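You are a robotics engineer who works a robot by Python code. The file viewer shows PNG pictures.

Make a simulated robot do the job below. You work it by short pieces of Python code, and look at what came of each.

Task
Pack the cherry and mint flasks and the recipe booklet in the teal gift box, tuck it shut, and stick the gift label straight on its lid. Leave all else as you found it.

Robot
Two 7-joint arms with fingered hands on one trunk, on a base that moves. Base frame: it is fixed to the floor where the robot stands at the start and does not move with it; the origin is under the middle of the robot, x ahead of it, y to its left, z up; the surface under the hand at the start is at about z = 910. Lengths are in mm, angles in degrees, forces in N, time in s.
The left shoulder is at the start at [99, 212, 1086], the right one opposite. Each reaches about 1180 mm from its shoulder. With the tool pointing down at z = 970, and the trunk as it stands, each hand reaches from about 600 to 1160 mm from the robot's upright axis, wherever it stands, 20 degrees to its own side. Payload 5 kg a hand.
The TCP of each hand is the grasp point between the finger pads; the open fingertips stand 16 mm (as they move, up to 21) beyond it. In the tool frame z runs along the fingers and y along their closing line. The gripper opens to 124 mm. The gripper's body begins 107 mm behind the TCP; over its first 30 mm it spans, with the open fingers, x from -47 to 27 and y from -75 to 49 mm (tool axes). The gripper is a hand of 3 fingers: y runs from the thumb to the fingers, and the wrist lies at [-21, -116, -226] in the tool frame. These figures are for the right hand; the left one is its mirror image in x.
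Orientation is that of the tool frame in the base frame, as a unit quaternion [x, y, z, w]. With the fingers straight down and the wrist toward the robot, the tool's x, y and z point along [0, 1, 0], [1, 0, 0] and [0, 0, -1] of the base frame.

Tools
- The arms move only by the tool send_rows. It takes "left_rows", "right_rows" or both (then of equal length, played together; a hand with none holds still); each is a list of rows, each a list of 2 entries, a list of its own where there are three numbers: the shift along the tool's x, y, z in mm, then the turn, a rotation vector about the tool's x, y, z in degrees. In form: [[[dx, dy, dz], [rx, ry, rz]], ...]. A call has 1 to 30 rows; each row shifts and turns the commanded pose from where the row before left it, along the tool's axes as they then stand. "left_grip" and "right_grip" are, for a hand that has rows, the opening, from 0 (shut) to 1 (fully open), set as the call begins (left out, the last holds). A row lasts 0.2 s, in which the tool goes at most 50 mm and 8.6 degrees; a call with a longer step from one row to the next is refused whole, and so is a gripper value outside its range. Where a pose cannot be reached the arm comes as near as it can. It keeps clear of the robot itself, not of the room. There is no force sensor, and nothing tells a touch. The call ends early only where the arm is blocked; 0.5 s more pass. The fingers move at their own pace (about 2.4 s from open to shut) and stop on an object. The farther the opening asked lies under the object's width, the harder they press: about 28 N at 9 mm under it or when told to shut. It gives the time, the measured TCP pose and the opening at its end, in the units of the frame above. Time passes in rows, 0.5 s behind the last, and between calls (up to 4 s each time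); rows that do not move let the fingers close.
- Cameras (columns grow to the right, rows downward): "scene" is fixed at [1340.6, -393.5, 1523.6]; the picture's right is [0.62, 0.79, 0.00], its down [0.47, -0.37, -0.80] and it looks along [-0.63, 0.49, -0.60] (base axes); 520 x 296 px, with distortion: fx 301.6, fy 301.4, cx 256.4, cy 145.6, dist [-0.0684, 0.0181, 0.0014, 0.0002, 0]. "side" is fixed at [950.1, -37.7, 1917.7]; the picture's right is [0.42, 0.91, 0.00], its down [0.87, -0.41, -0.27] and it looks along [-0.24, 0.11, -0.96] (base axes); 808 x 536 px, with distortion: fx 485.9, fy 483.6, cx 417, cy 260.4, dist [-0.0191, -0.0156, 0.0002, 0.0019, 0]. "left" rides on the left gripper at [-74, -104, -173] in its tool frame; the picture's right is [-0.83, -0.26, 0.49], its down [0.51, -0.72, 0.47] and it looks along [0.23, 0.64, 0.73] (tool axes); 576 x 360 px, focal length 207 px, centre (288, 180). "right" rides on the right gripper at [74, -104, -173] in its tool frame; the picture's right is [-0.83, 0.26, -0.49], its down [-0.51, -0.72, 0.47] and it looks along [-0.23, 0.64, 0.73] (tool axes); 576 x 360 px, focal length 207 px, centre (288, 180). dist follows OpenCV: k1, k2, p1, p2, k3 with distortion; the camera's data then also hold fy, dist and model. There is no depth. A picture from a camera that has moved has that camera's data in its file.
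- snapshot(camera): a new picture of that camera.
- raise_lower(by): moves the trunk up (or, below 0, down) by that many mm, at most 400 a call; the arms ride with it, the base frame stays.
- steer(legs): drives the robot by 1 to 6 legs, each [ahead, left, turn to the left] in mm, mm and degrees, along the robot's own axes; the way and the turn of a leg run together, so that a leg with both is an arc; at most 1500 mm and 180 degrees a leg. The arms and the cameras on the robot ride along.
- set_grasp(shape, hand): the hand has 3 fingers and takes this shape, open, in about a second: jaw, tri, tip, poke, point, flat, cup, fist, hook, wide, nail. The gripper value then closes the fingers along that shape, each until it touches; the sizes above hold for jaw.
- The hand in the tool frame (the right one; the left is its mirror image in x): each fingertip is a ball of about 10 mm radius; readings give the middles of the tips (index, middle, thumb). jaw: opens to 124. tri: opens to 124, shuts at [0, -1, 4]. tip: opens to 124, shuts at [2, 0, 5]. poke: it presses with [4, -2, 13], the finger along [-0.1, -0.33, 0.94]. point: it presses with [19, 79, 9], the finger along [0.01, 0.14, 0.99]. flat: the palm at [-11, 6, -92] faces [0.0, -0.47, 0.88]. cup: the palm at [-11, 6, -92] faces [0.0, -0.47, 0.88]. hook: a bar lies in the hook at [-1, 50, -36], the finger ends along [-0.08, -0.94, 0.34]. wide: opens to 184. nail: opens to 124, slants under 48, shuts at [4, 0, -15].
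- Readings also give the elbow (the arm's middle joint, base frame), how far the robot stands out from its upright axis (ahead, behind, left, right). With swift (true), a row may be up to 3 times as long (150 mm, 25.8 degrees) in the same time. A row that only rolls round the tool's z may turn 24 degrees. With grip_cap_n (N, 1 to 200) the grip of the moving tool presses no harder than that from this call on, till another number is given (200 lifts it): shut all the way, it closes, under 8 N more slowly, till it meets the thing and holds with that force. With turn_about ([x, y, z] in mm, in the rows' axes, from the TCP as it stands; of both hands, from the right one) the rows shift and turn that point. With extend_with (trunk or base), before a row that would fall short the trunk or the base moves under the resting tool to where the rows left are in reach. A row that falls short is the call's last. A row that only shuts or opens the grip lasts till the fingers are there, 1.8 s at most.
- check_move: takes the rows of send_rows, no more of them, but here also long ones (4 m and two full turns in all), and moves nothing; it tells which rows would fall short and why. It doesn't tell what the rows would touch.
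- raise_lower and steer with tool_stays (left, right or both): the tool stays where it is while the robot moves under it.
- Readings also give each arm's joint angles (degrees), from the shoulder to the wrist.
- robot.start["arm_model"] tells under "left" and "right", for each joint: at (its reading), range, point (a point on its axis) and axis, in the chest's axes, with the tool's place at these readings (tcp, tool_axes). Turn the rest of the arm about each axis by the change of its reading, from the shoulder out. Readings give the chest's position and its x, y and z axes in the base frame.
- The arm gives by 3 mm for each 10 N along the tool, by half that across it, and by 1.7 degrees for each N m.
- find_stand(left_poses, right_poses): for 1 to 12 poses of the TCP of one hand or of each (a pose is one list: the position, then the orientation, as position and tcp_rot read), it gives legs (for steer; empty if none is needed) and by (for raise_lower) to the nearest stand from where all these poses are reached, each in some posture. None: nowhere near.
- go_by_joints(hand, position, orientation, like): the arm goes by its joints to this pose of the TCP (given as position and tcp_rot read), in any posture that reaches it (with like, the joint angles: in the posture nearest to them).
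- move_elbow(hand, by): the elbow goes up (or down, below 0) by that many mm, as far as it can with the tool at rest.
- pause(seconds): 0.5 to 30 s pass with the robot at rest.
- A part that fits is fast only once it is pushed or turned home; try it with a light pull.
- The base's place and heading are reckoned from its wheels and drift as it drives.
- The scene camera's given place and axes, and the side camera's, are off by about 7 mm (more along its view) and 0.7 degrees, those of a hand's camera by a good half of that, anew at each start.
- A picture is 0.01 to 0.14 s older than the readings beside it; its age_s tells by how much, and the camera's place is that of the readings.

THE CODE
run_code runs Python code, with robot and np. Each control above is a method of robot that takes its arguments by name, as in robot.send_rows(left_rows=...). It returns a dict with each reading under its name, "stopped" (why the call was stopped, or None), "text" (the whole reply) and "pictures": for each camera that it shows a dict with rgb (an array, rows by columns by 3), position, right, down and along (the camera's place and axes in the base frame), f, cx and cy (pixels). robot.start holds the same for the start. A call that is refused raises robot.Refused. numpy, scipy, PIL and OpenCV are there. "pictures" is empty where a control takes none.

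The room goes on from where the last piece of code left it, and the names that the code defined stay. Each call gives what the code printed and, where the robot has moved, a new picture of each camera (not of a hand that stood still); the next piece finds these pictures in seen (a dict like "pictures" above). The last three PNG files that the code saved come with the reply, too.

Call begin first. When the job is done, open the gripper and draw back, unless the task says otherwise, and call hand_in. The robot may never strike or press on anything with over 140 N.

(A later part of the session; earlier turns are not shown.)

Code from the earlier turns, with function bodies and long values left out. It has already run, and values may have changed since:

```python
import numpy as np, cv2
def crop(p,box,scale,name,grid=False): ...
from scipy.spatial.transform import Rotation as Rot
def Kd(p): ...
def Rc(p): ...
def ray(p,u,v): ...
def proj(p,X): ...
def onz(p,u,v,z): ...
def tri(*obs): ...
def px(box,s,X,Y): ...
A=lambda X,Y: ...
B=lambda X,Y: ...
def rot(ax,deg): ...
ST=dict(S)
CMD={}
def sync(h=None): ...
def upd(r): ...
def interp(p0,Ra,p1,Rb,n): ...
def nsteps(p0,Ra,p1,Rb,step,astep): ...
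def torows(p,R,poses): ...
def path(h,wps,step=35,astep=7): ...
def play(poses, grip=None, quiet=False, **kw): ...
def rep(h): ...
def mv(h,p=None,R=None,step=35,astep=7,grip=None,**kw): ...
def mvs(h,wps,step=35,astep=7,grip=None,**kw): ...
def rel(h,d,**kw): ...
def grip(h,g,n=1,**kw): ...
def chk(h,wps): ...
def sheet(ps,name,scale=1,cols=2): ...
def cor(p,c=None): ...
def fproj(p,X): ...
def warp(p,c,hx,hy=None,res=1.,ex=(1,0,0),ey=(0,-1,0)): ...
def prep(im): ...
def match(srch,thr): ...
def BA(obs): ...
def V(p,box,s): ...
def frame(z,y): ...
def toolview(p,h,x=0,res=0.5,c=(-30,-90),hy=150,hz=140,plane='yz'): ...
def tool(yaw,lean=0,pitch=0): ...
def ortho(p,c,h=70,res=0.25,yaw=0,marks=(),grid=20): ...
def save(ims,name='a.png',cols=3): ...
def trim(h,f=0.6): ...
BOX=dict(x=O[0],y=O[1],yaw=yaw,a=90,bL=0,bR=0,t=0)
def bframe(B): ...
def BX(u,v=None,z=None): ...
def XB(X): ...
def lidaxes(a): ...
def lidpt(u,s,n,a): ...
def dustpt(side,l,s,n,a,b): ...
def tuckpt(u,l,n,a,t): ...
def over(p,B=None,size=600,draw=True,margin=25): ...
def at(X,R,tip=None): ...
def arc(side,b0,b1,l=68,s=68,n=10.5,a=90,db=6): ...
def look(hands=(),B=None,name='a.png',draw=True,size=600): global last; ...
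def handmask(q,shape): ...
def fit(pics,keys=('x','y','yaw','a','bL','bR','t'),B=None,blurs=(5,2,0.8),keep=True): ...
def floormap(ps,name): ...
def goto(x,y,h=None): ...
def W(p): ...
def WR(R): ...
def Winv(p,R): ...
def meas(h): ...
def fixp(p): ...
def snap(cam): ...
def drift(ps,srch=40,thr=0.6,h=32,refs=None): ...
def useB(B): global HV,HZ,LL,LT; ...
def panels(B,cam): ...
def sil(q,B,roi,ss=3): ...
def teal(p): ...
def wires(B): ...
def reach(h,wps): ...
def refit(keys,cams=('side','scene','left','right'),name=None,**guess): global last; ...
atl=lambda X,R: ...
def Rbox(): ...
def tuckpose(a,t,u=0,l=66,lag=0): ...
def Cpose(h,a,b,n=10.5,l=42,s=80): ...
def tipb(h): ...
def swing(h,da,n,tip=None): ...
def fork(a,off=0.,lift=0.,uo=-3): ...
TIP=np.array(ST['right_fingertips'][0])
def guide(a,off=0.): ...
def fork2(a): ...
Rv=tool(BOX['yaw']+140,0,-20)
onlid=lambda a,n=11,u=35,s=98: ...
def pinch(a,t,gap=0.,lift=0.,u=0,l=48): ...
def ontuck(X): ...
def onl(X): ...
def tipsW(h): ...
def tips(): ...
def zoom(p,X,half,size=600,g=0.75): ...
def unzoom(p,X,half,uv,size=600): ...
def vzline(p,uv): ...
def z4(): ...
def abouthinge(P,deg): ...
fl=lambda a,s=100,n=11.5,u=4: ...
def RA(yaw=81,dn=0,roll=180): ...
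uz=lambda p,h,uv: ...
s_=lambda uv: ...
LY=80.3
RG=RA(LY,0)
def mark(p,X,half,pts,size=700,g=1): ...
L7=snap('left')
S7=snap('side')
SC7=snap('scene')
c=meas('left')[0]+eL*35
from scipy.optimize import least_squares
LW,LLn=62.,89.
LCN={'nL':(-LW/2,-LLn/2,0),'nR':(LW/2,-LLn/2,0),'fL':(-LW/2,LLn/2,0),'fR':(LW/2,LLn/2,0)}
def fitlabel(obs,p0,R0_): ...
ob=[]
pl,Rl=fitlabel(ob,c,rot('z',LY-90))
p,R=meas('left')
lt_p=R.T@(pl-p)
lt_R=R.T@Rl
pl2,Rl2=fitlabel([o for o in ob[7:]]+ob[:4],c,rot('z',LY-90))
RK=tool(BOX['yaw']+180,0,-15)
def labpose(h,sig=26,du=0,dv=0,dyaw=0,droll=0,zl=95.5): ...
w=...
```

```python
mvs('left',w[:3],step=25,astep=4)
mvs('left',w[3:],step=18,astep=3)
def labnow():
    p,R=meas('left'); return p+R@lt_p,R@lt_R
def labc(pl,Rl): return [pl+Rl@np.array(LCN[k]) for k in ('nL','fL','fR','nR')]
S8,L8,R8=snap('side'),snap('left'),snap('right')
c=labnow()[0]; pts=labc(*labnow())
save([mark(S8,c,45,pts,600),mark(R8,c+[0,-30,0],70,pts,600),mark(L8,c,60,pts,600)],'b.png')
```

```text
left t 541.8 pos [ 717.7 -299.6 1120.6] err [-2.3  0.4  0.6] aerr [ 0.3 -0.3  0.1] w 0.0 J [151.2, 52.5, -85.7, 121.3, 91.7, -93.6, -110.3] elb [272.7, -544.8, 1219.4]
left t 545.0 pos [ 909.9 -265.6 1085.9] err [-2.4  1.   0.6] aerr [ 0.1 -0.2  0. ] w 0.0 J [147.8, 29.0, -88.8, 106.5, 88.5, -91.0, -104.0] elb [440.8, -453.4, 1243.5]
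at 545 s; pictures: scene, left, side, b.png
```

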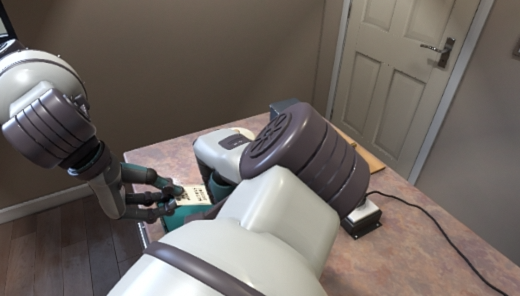

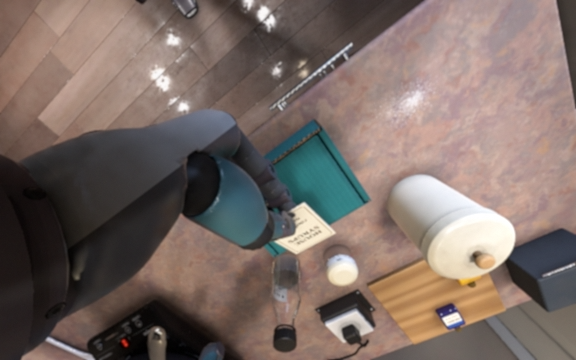

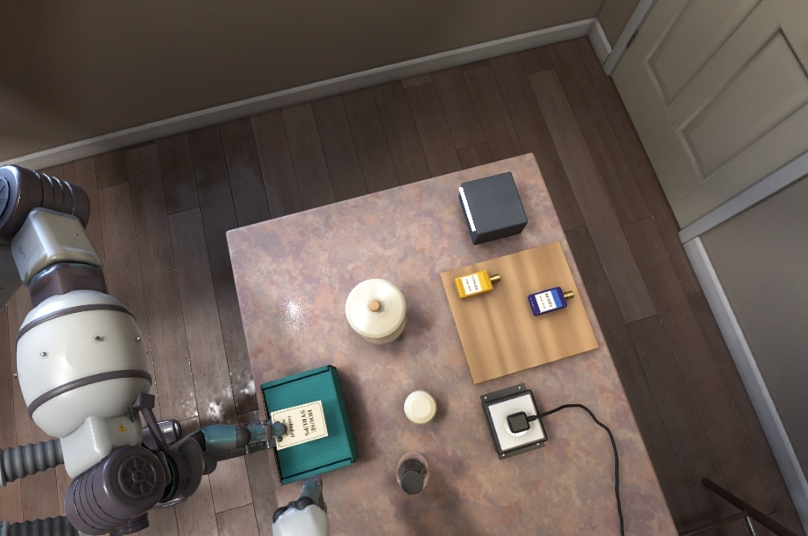

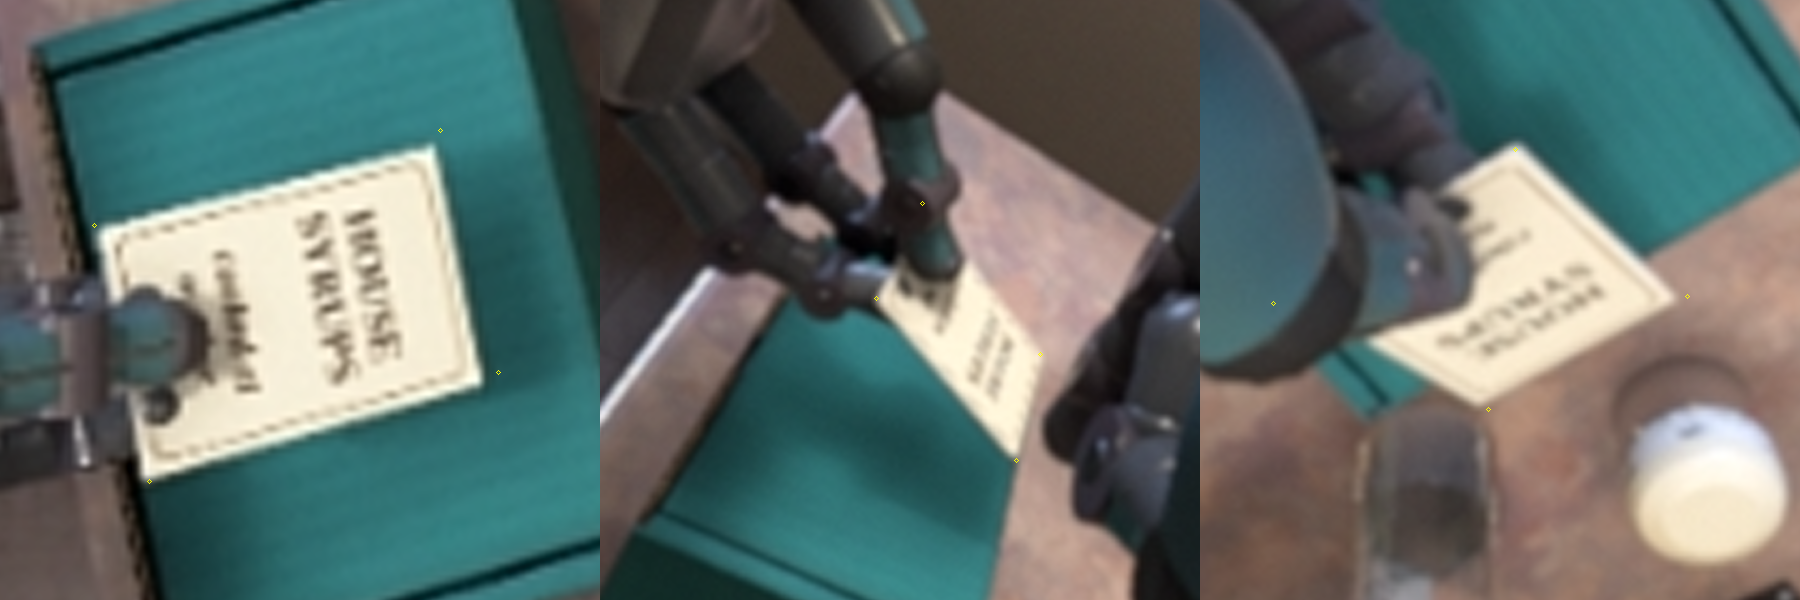

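```python
from scipy.ndimage import map_coordinates, gaussian_filter
def edgepts(p,cs,rng=3.0,edges=(0,1,2,3),n=14):
    q=cor(p); im=p['rgb'].astype(float); g=im[...,0]*0.7+im[...,1]*0.3; out=[]
    U=fproj(q,cs); cen=U.mean(0)
    for e in edges:
        a,b=U[e],U[(e+1)%4]; d=(b-a)/np.linalg.norm(b-a); nn=np.array([d[1],-d[0]]); nn*=np.sign(nn@((a+b)/2-cen))
        for f in np.linspace(.1,.9,n):
            m=fproj(q,[cs[e]+(cs[(e+1)%4]-cs[e])*f])[0]; ts=np.arange(-rng,rng+.01,.1); P=m+ts[:,None]*nn
            v=map_coordinates(g,[P[:,1],P[:,0]],order=3); dv=-np.gradient(v); i=dv.argmax()
            if 3<i<len(ts)-4 and v[:i].max()>170 and v[:i].max()-v[i:].min()>45: out.append((e,P[i]))
    return out
def fitlab2(pics,pl,Rl,size=False,fixz=None,it=2,rng=3.0):
    global LW,LLn,LCN
    for k in range(it):
        E=[(cor(p),edgepts(p,labc(pl,Rl),rng if k==0 else 2.0)) for p in pics]
        def un(x):
            R=Rot.from_rotvec(x[3:6]*.01).as_matrix()@Rl; w,l=(LW+x[6],LLn+x[7]) if size else (LW,LLn)
            return pl+x[:3],R,w,l
        def res(x):
            P,R,w,l=un(x); cs=[P+R@np.array(v) for v in ((-w/2,-l/2,0),(-w/2,l/2,0),(w/2,l/2,0),(w/2,-l/2,0))]; r=[]
            for q,ee in E:
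                U=fproj(q,cs)
                for e,m in ee:
                    d=U[(e+1)%4]-U[e]; r.append(((m-U[e])[0]*d[1]-(m-U[e])[1]*d[0])/np.linalg.norm(d))
            return np.r_[r,x*0.01]
        r=least_squares(res,np.zeros(8),loss='soft_l1',f_scale=.4); pl,Rl,w,l=un(r.x)
        if size: LW,LLn=w,l; LCN={'nL':(-LW/2,-LLn/2,0),'nR':(LW/2,-LLn/2,0),'fL':(-LW/2,LLn/2,0),'fR':(LW/2,LLn/2,0)}
    print('n',[len(e) for _,e in E],'rms',round(float(np.sqrt(np.mean(r.fun**2))),2),'size',round(LW,1),round(LLn,1))
    print('centre',np.round(XB(pl),1),'yaw/pitch/roll',np.round(Rot.from_matrix(Rbox().T@Rl).as_euler('ZXY',degrees=True),1)); print([np.round(XB(x),1).tolist() for x in labc(pl,Rl)])
    return pl,Rl
ob=[]
for p,cc,h,d in ((S8,c,45,{'nL':(99,229),'fL':(434,144),'fR':(484,383),'nR':(146,482)}),(R8,c+[0,-30,0],70,{'nR':(276,299),'fL':(441,355),'fR':(417,461)}),(L8,c,60,{'nL':(318,140),'fL':(476,298),'fR':(280,408)})):
    for k,uv in d.items(): ob.append((cor(p),k,unzoom(p,cc,h,uv)))
pl,Rl=fitlabel(ob,*labnow())
pl,Rl=fitlab2([S8,R8,L8],pl,Rl,size=True)
p,R=meas('left'); print(np.round(R.T@(pl-p),1),np.round(Rot.from_matrix(lt_R.T@R.T@Rl).as_euler('ZXY',degrees=True),1))
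# underside of the middle finger, seen by the right camera, on the plane of that finger
q=cor(R8); pm=p+R@np.array([15,0,0]); nx=R[:,0]
for uv in ((262,308),(222,322),(200,300),(135,280),(100,245),(40,150),(222,296),(135,248)):
    o,r=ray(q,*unzoom(R8,c+[0,-30,0],70,uv)); X=o+r*((pm-o)@nx)/(r@nx); print(uv,'tool',np.round(R.T@(X-p),1),'box',np.round(XB(X),1))
```

```text
res [-0.9 -0.6  1.  -0.9  1.6 -0.3 -0.6  0.1 -0.7 -0.9 -0.8  0.7 -0.8  0.1 -0.7  0.6  0.7 -0.2 -0.   0.5]
n [49, 40, 39] rms 0.57 size 61.5 85.4
centre [ -3.1 -57.7 161. ] yaw/pitch/roll [ -1.4 -24.1   0.4]
[[-34.8, -95.8, 178.6], [-32.9, -17.9, 143.7], [28.5, -19.5, 143.3], [26.7, -97.5, 178.2]]
[-0.8 -4.8 38.6] [-1.2  1.8  1.1]
(262, 308) tool [15.  17.2  7.2] box [ 10.7 -96.6 157.1]
(222, 322) tool [15.  36.7  7.3] box [  10.  -106.1  140.1]
(200, 300) tool [15.  38.6 -4.5] box [   9.5 -117.3  144.4]
(135, 280) tool [ 15.   57.6 -21.4] box [   8.2 -141.4  136.3]
(100, 245) tool [ 15.   60.  -39.2] box [   7.5 -158.1  143. ]
(40, 150) tool [ 15.   53.6 -78.9] box [   6.4 -189.3  168.2]
(222, 296) tool [15.  28.9 -3. ] box [   9.9 -111.2  152. ]
(135, 248) tool [ 15.   47.7 -33.1] box [   8.2 -146.6  150.7]
at 545 s; pictures: none, as the robot has not moved
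```

```python
lt_p=R.T@(pl-p); lt_R=R.T@Rl
print(np.round(XB(np.array(cor(R8)['position']))))
p0,R0c=CMD['left']
mv('left',p0+[0,0,150],R0c,step=25)
R9=snap('right'); p,R=meas('left')
im=warp(cor(R9),p+R@np.array([15,0,0]),90,90,0.2,Rbox()[:,1],np.array([0,0,-1.]))[0].copy()
im=(255*(im/255.)**0.6).astype(np.uint8)
for g in range(-80,81,20):
    X=int((g+90)/0.2); cv2.line(im,(X,0),(X,899),(120,120,0),1); cv2.line(im,(0,X),(899,X),(120,120,0),1); cv2.putText(im,str(g),(X,12),0,.4,(255,255,0)); cv2.putText(im,str(-g),(0,X),0,.4,(255,255,0))
save([im],'b.png'); print(np.round(XB(p)),np.round(Rbox().T@R[:,2],2))
```

```text
[ 260. -119.  392.]
left t 546.6 pos [ 908.7 -268.7 1237.7] err [-3.6 -2.   2.4] aerr [-0.1 -0.1 -0.2] w 0.0 J [156.3, 25.6, -83.3, 95.0, 97.1, -99.4, -111.3] elb [467.7, -476.0, 1308.5]
[ -5. -97. 328.] [ 0.   0.9 -0.5]
at 547 s; pictures: scene, left, side, b.png
```

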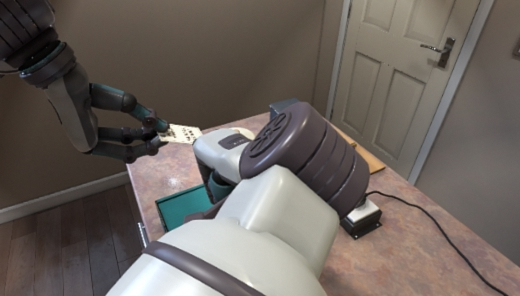

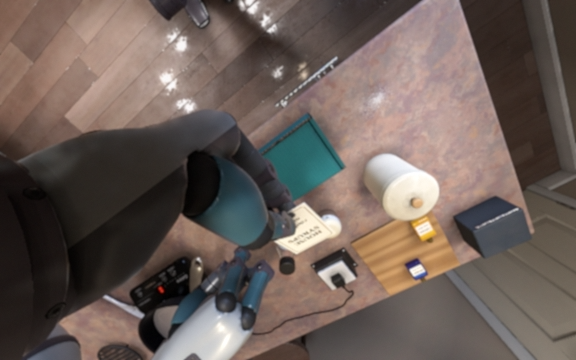

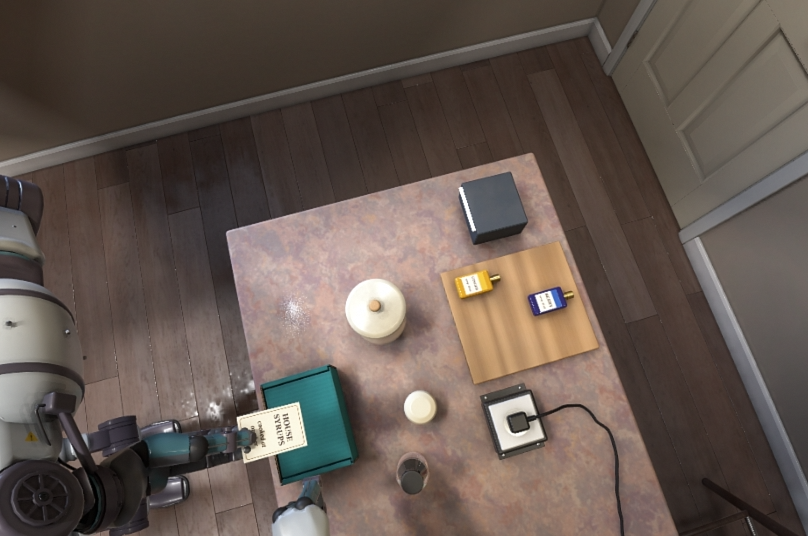

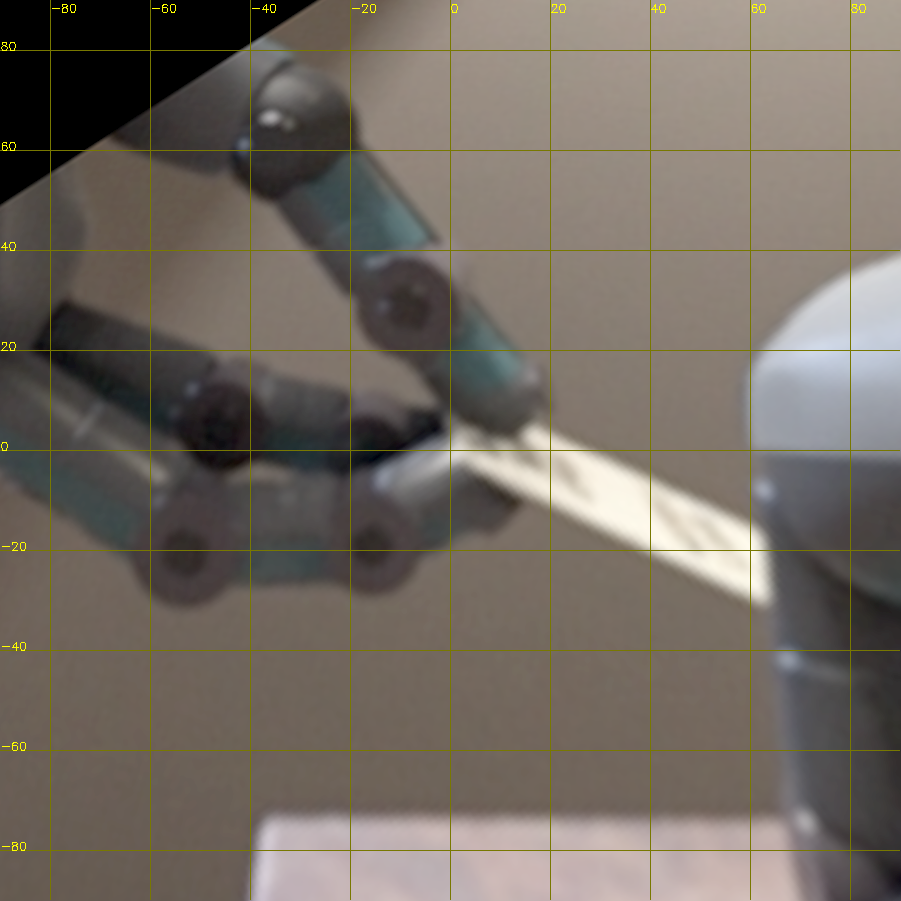

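```python
def labpose(h,sig=30,du=0,dv=0,dyaw=0,droll=0,zl=95.5):
    Rl=Rbox()@rot('z',dyaw)@rot('x',-sig)@rot('y',droll); pc=BX(-1+du,-61+LLn/2+dv,zl+h)-LLn/2*Rl[:,1]
    R=Rl@lt_R.T; return pc-R@lt_p,R
mvs('left',[labpose(50)],step=25,quiet=True); trim('left',0.7)
mvs('left',[labpose(15)],step=8)
mv('right',BX(120,-30,190),RK,step=15)
def labcheck():
    global S8,L8,R8,pl,Rl
    S8,L8,R8=snap('side'),snap('left'),snap('right')
    pl,Rl=fitlab2([S8,R8,L8],*labnow(),rng=3.5)
    return pl,Rl
labcheck()
c=pl; pts=labc(pl,Rl)
save([ortho(S8,BX(0,-61,97),100,1/3,BOX['yaw']),mark(R8,c+[0,-30,0],70,pts,600,.7),mark(L8,c,60,pts,600)],'b.png')
```

```text
left t 549.9 pos [ 913.6 -261.8 1059.3] err [ 0.1  0.1 -1.1] aerr [ 0.2 -0.3 -0.5] w 0.0 J [145.6, 27.9, -88.5, 103.2, 91.8, -92.0, -104.8] elb [454.4, -444.0, 1224.3]
right t 551.9 pos [1041.2 -221.4 1099.1] err [-0.3 -1.3 -0.9] aerr [-0.  -0.2 -0.3] w 0.2 J [140.2, 39.7, -87.9, 72.7, 140.5, -74.6, -58.1] elb [1333.3, -597.1, 1182.2]
n [48, 36, 39] rms 0.32 size 61.5 85.4
centre [ -0.1 -54.  134.2] yaw/pitch/roll [ -0.6 -29.    0.2]
[[-31.3, -91.0, 155.0], [-30.5, -16.3, 113.6], [31.0, -17.1, 113.3], [30.2, -91.8, 154.8]]
Traceback (most recent call last):
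  File "code114", line 14, in <module>
    save([ortho(S8,BX(0,-61,97),100,1/3,BOX['yaw']),mark(R8,c+[0,-30,0],70,pts,600,.7),mark(L8,c,60,pts,600)],'b.png')
    ~~~~^^^^^^^^^^^^^^^^^^^^^^^^^^^^^^^^^^^^^^^^^^^^^^^^^^^^^^^^^^^^^^^^^^^^^^^^^^^^^^^^^^^^^^^^^^^^^^^^^^^^^^^^^^^^^^
  File "code17", line 15, in save
    Image.fromarray(np.vstack([np.hstack(ims[i:i+cols]) for i in range(0,len(ims),cols)])).save(name)
                               ~~~~~~~~~^^^^^^^^^^^^^^^
ValueError: all the input array dimensions except for the concatenation axis must match exactly, but along dimension 0, the array at index 0 has size 601 and the array at index 1 has size 600
at 552 s; pictures: scene, right, left, side
```

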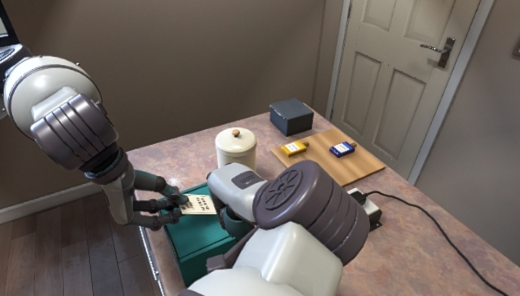

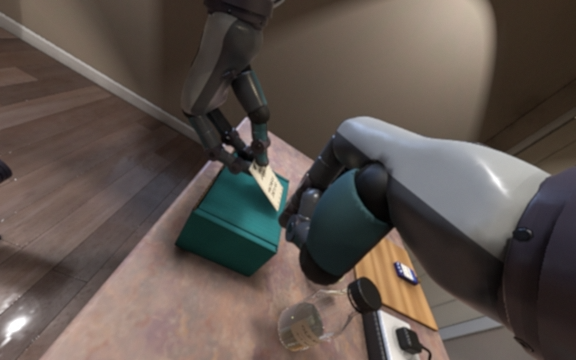

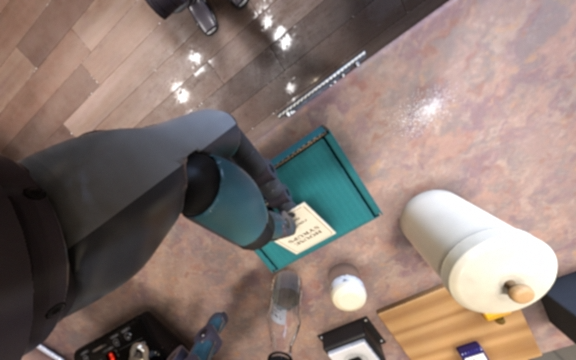

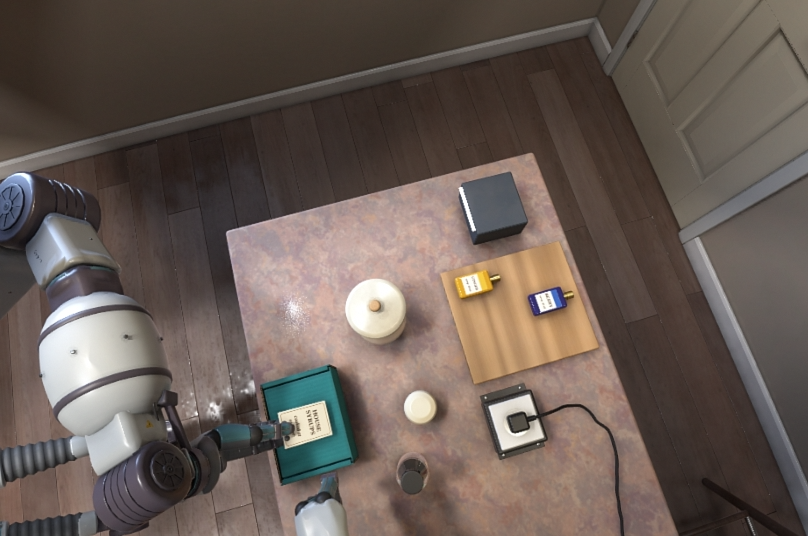

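```python
mvs('left',[labpose(1,du=-1,dv=-1,dyaw=0.6)],step=4)
labcheck()
c=pl; pts=labc(pl,Rl)
def o6(p,z=97): return ortho(p,BX(0,-61,z),100,1/3,BOX['yaw'])[:600,:600]
save([o6(S8),mark(R8,c+[0,-20,-15],50,[],600,.7),mark(L8,c,60,[],600)],'b.png')
def lidedges(p,z=95):
    im=warp(cor(p),BX(0,-61,z),100,100,0.25,Rbox()[:,0],-Rbox()[:,1])[0].astype(float)[...,1]; im=gaussian_filter(im,1.5); out=[]
    for u0 in (-81,79):
        vs=np.arange(-50,51,4.); us=[]
        for v in vs:
            row=im[int((100-v)/.25),int((100+u0-5)/.25):int((100+u0+5)/.25)]; wt=np.clip(np.median(row)-row-5,0,None); us.append(u0-5+.25*(wt@np.arange(len(row)))/max(wt.sum(),1e-6))
        k=np.polyfit(vs,us,1); out.append((round(float(k[1]),1),round(float(-np.degrees(k[0])),2)))
    return out
print(lidedges(S8),lidedges(S7))
```

```text
left t 553.0 pos [ 913.6 -263.  1047. ] err [ 0.6 -0.   0.6] aerr [ 0.2 -0.3  0.1] w 0.0 J [144.8, 27.9, -89.5, 103.9, 90.9, -91.2, -103.2] elb [449.8, -443.9, 1222.9]
n [48, 38, 39] rms 0.44 size 61.5 85.4
centre [ -1.5 -55.6 119.3] yaw/pitch/roll [  0.5 -29.1   0.2]
[[-31.9, -93.1, 140.2], [-32.5, -18.5, 98.6], [29.0, -18.1, 98.5], [29.6, -92.7, 140.0]]
[(-80.9, 0.17), (77.7, -0.07)] [(-81.0, 0.13), (77.7, -0.06)]
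at 553 s; pictures: scene, left, side, b.png
```

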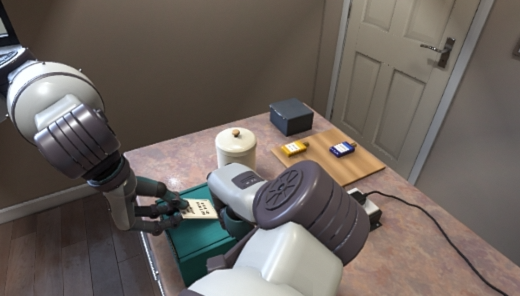

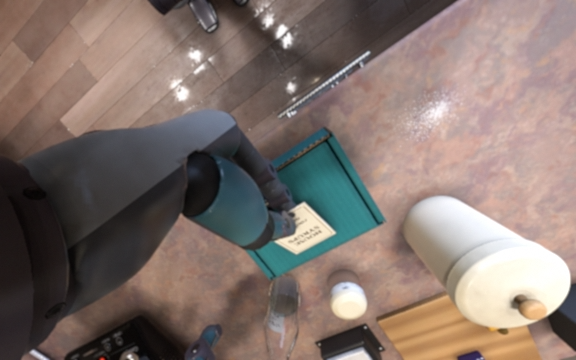

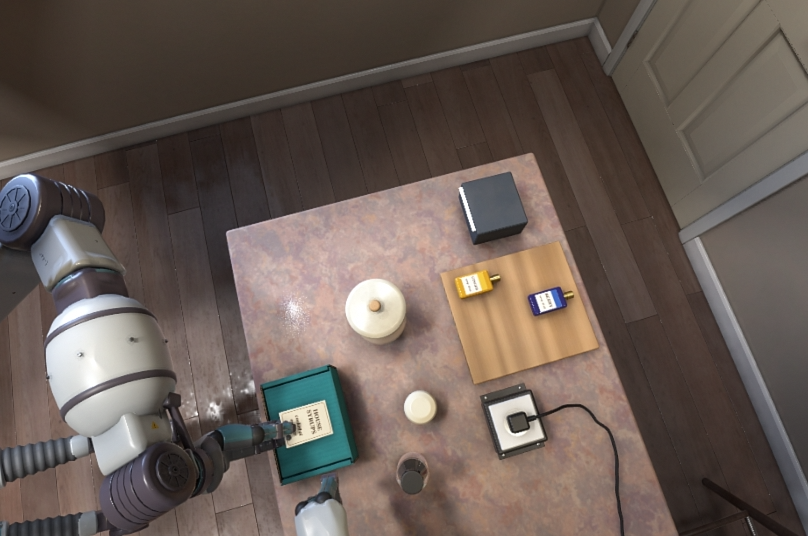

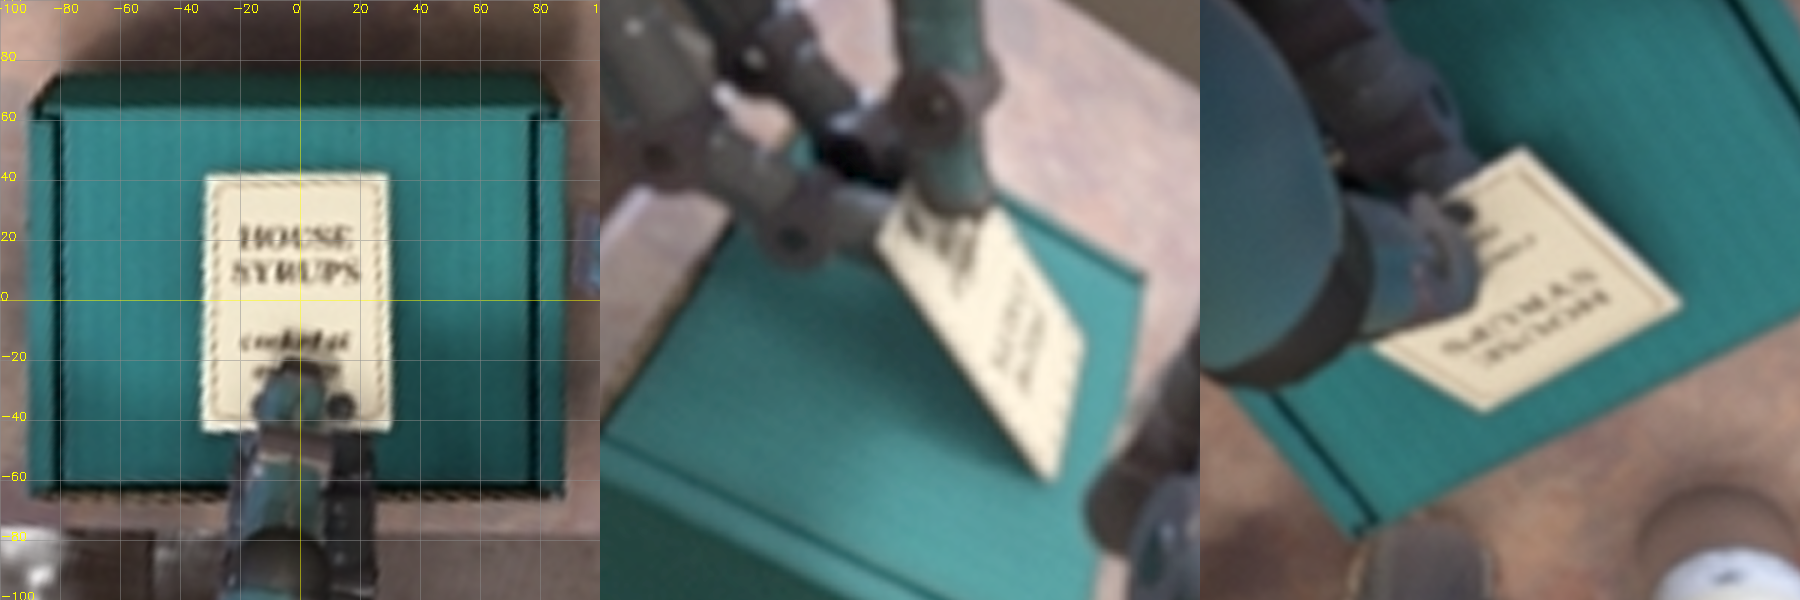

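```python
mvs('left',[labpose(-2.7,du=-0.7,dv=-1,dyaw=0.35)],step=1.5)
labcheck()
TIPR=np.array(ST['right_fingertips'][0]); print(TIPR)
pin=lambda u,v,z:at(BX(u,v,z),RK,TIPR)
trim('right',0.6)
mvs('right',[pin(40,-20,160),pin(-1.5,-23,140),pin(-1.5,-23.5,120)],step=12)
S9,L9,R9=snap('side'),snap('left'),snap('right')
t0=tipsW('right')[0]; print(np.round(XB(t0),1))
pts=labc(pl,Rl)+[(t0,10)]
save([mark(S9,pl,45,pts,600),mark(R9,BX(0,-35,110),50,pts,600,.7),mark(L9,BX(0,-35,110),50,pts,600)],'b.png')
```

```text
left t 553.8 pos [ 913.6 -264.2 1043.5] err [ 0.5 -1.3  0.8] aerr [ 0.4 -0.4 -0.4] w 0.0 J [144.6, 28.1, -89.5, 104.3, 90.7, -91.0, -103.5] elb [449.3, -441.1, 1219.8]
n [48, 39, 39] rms 0.46 size 61.5 85.4
centre [ -1.6 -56.4 116.4] yaw/pitch/roll [  0.1 -28.9  -0.1]
[[-32.3, -93.9, 137.0], [-32.4, -19.1, 95.7], [29.1, -19.0, 95.7], [29.2, -93.8, 137.1]]
[5.6 1.4 3.9]
right t 558.3 pos [ 926.3 -192.8 1032.1] err [ 1.1 -1.4 -1.3] aerr [ 0.1 -0.1 -0.3] w 0.2 J [137.1, 31.7, -90.3, 74.1, 138.2, -64.2, -55.7] elb [1281.4, -548.9, 1156.2]
[ -0.2 -24.8 118.7]
at 558 s; pictures: scene, right, side, b.png
```

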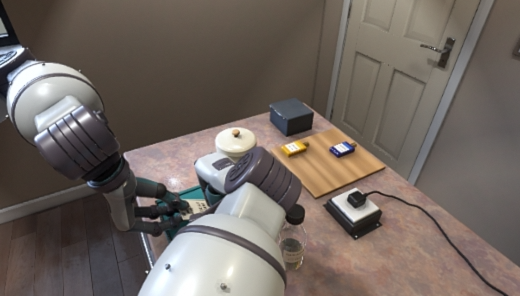

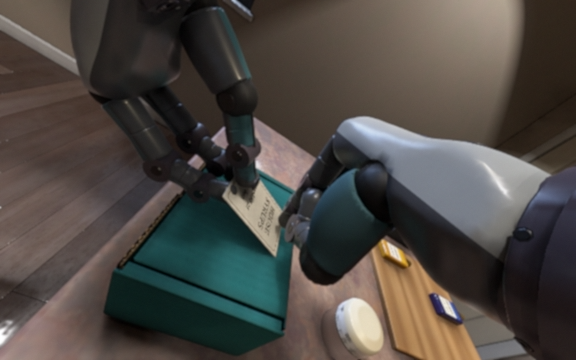

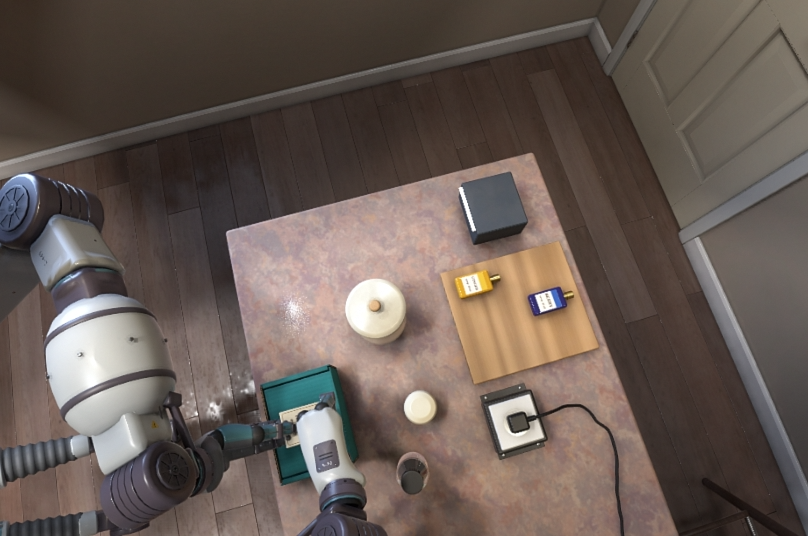

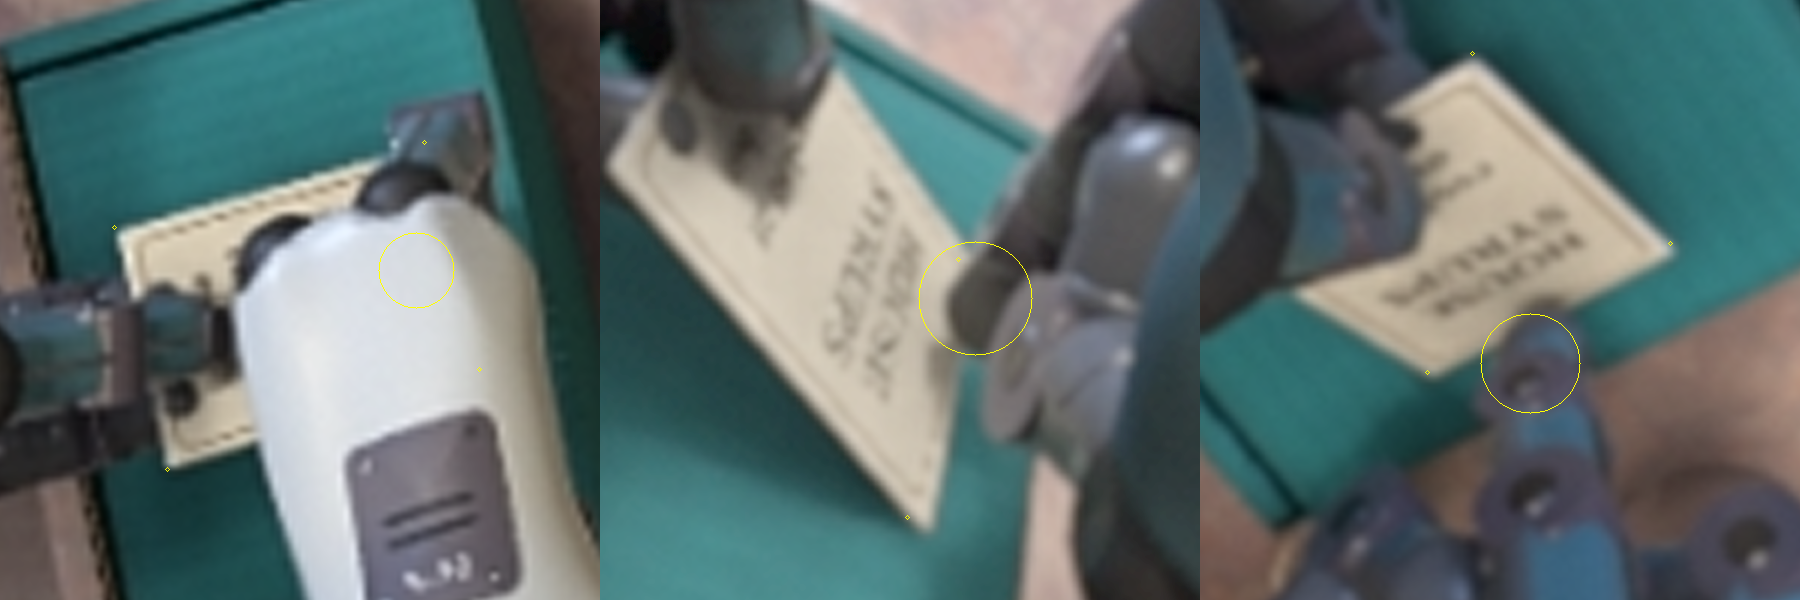

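```python
mvs('right',[pin(-1.5,-23.8,108.7)],step=2)
S9,L9,R9=snap('side'),snap('left'),snap('right')
t0=tipsW('right')[0]; print(np.round(XB(t0),1),ST['right_fingertips'][0]); rep('left'); print(ST['left_fingertips'])
def z3(n='b.png'): save([mark(S9,BX(0,-60,100),50,[],600),mark(R9,BX(0,-55,110),65,[],600,.7),mark(L9,BX(0,-45,110),55,[],600)],n)
z3()
```

```text
right t 559.7 pos [ 925.7 -193.1 1022.9] err [ 0.5 -1.4  0.8] aerr [ 0.1 -0.1 -0.3] w 0.2 J [136.2, 32.0, -90.1, 74.7, 137.7, -63.6, -55.8] elb [1287.1, -547.7, 1151.7]
[ -0.8 -25.1 109.5] [5.6, 1.4, 3.9]
left t 559.7 pos [ 913.7 -264.2 1043.2] err [ 0.6 -1.2  0.5] aerr [ 0.2 -0.4 -0.5] w 0.0 J [145.5, 28.1, -90.0, 104.2, 91.3, -90.6, -103.6] elb [449.8, -440.1, 1221.3]
[[-9.3, 4.7, 4.9], [15.4, 4.7, 5.0], [0.3, -10.9, 4.2]]
at 560 s; pictures: scene, right, side, b.png
```

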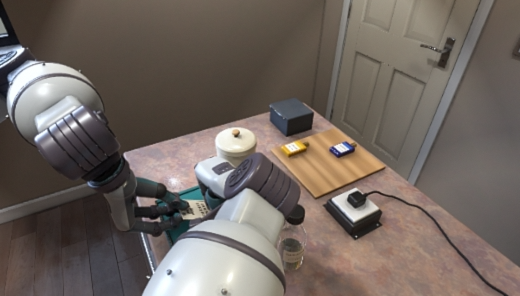

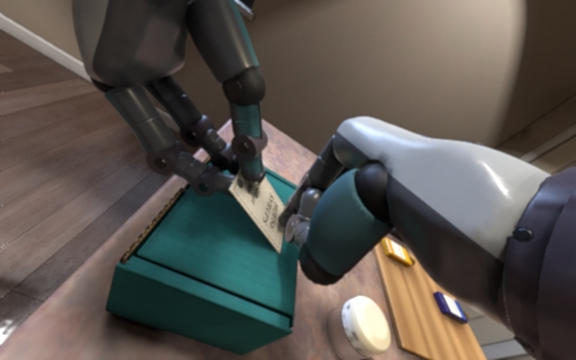

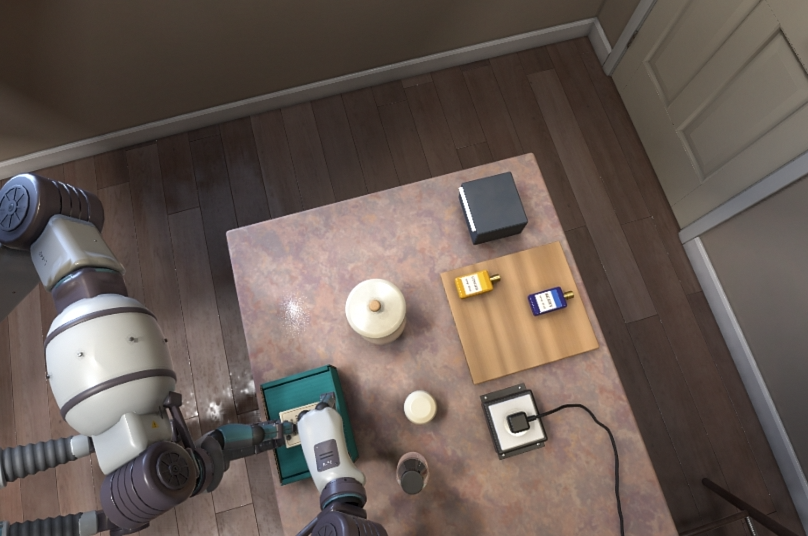

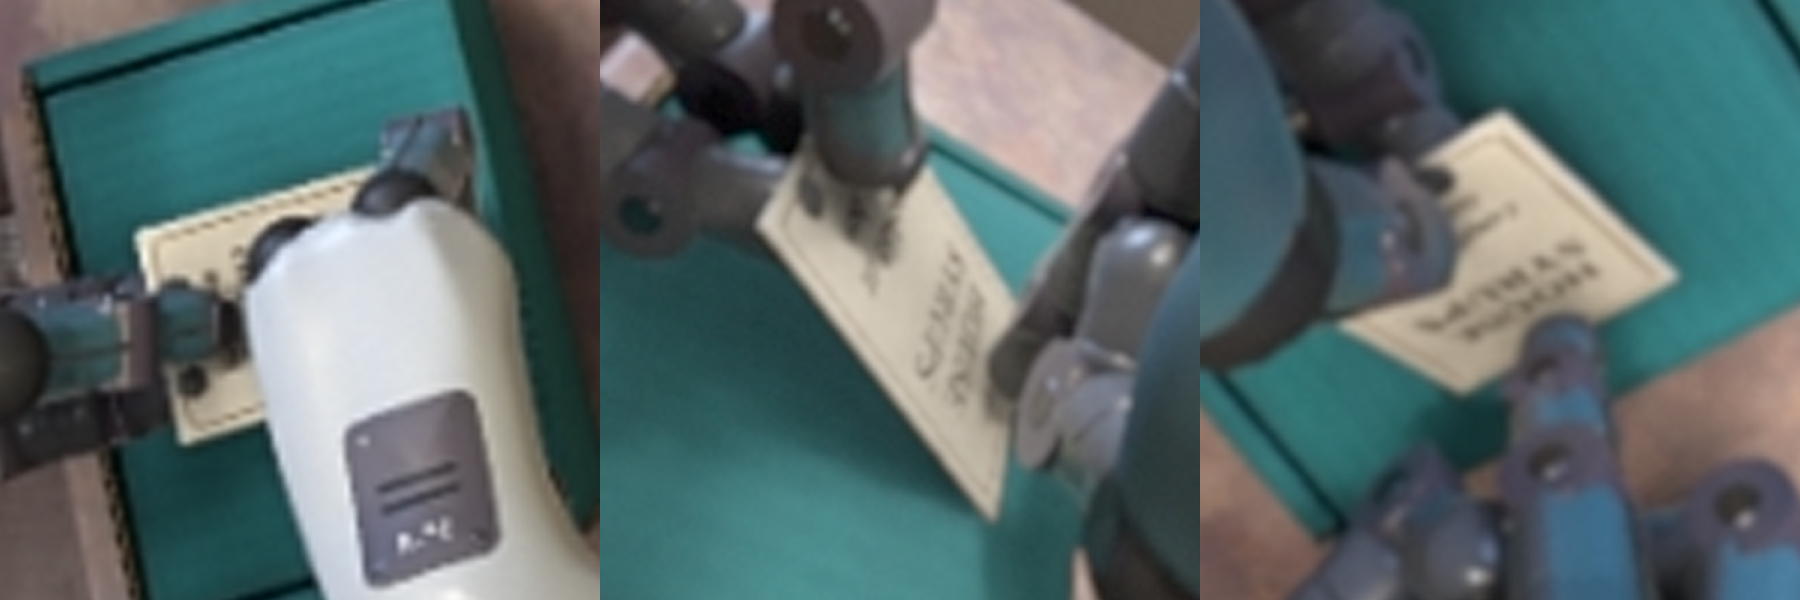

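```python
Lb=L9
mvs('right',[pin(-1.5,-23.8,106.2)],step=1.3)
S9,L9,R9=snap('side'),snap('left'),snap('right')
t0=tipsW('right')[0]; print(np.round(XB(t0),1),ST['right_fingertips'][0]); rep('left'); print(ST['left_fingertips'])
def corners_left(p):
    E=edgepts(p,labc(pl,Rl),3.5,edges=(0,1,2)); out={}
    for e in (0,1,2):
        P=np.array([m for k,m in E if k==e]); 
        U=fproj(cor(p),labc(pl,Rl)); d=U[(e+1)%4]-U[e]; d/=np.linalg.norm(d); r=(P-U[e])@np.array([d[1],-d[0]]); out[e]=(len(P),round(float(np.median(r)),2))
    return out
print(corners_left(L8),corners_left(Lb),corners_left(L9))
cr=lambda p:cv2.resize(p['rgb'][190:270,265:345],None,fx=7,fy=7,interpolation=cv2.INTER_CUBIC)
save([cr(L8),cr(Lb),cr(L9)],'b.png')
```

```text
right t 560.5 pos [ 925.4 -193.2 1021.9] err [ 0.2 -1.6  2.3] aerr [ 0.1  0.  -0.3] w 0.2 J [136.1, 32.1, -90.0, 74.8, 137.6, -63.5, -55.8] elb [1286.4, -549.3, 1151.3]
[ -2.  -23.9 109. ] [4.2, 2.4, 3.6]
left t 560.5 pos [ 913.8 -264.4 1043.2] err [ 0.7 -1.5  0.5] aerr [ 0.2 -0.4 -0.4] w 0.0 J [145.5, 28.1, -90.0, 104.2, 91.3, -90.6, -103.6] elb [449.8, -440.1, 1221.3]
[[-9.3, 4.7, 4.9], [15.4, 4.7, 5.0], [0.3, -10.9, 4.2]]
{0: (14, 0.3), 1: (14, -0.2), 2: (8, -0.0)} {0: (14, 0.6), 1: (5, -0.5), 2: (4, -0.45)} {0: (14, 0.55), 1: (3, -0.9), 2: (2, -0.4)}
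at 561 s; pictures: scene, side, b.png
```

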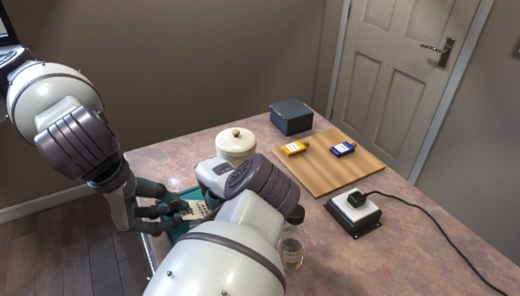

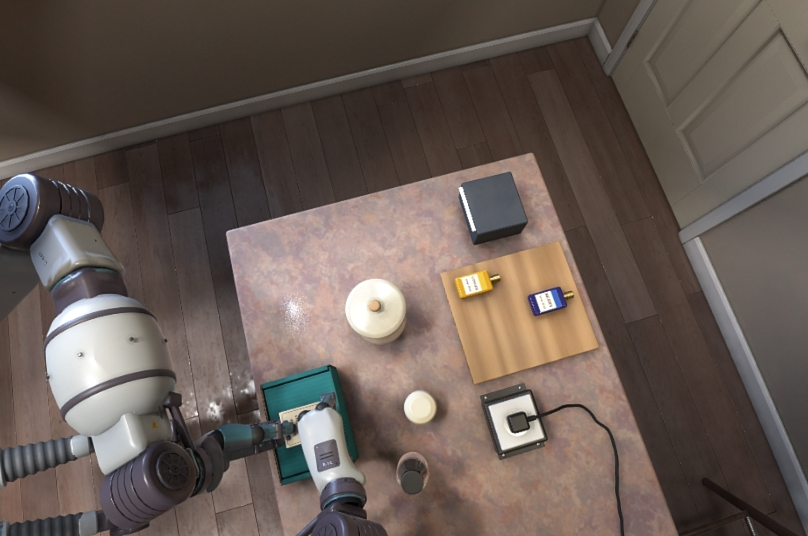

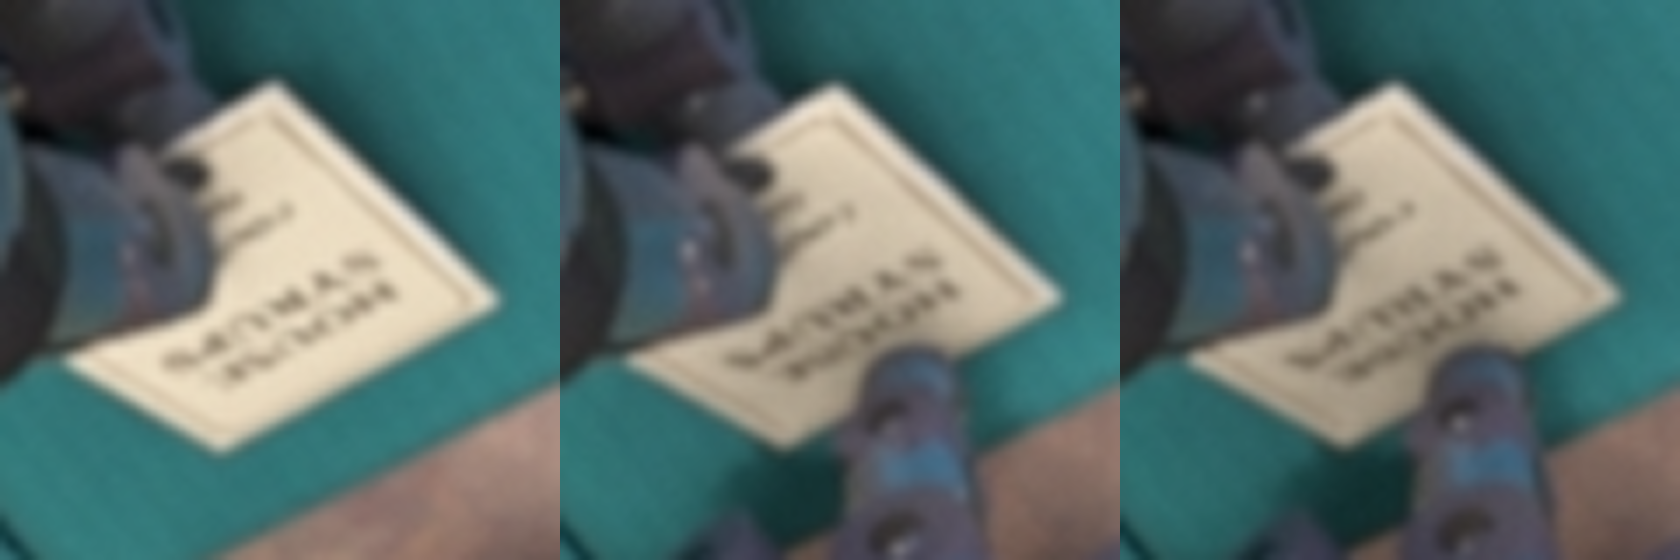

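```python
grip('left',0.085,n=4)
S9,L9,R9=snap('side'),snap('left'),snap('right')
print(np.round(XB(tipsW('right')[0]),1),ST['right_fingertips'][0]); rep('right'); print(ST['left_fingertips'],np.round([XB(x) for x in tipsW('left')],1))
z3()
```

```text
left t 562.5 pos [ 913.6 -264.2 1043.3] err [ 0.5 -1.3  0.6] aerr [ 0.2 -0.3 -0.3] w 10.2 J [145.6, 28.0, -90.1, 104.2, 91.3, -90.6, -103.6] elb [449.8, -440.1, 1221.3]
[ -2.  -24.7 107.4] [4.0, 0.8, 3.8]
right t 562.5 pos [ 923.8 -194.  1020.9] err [-1.4 -2.3  1.3] aerr [ 0.1  0.  -0.3] w 0.2 J [136.1, 32.0, -90.0, 74.8, 137.6, -63.5, -55.8] elb [1286.2, -548.2, 1149.6]
[[-7.9, 15.6, 5.4], [15.9, 14.8, 5.4], [-0.5, -17.2, 4.0]] [[ -8.5 -96.2 117.5]
 [ 15.3 -96.3 118. ]
 [ -0.5 -78.5 145. ]]
at 563 s; pictures: scene, left, side, b.png
```

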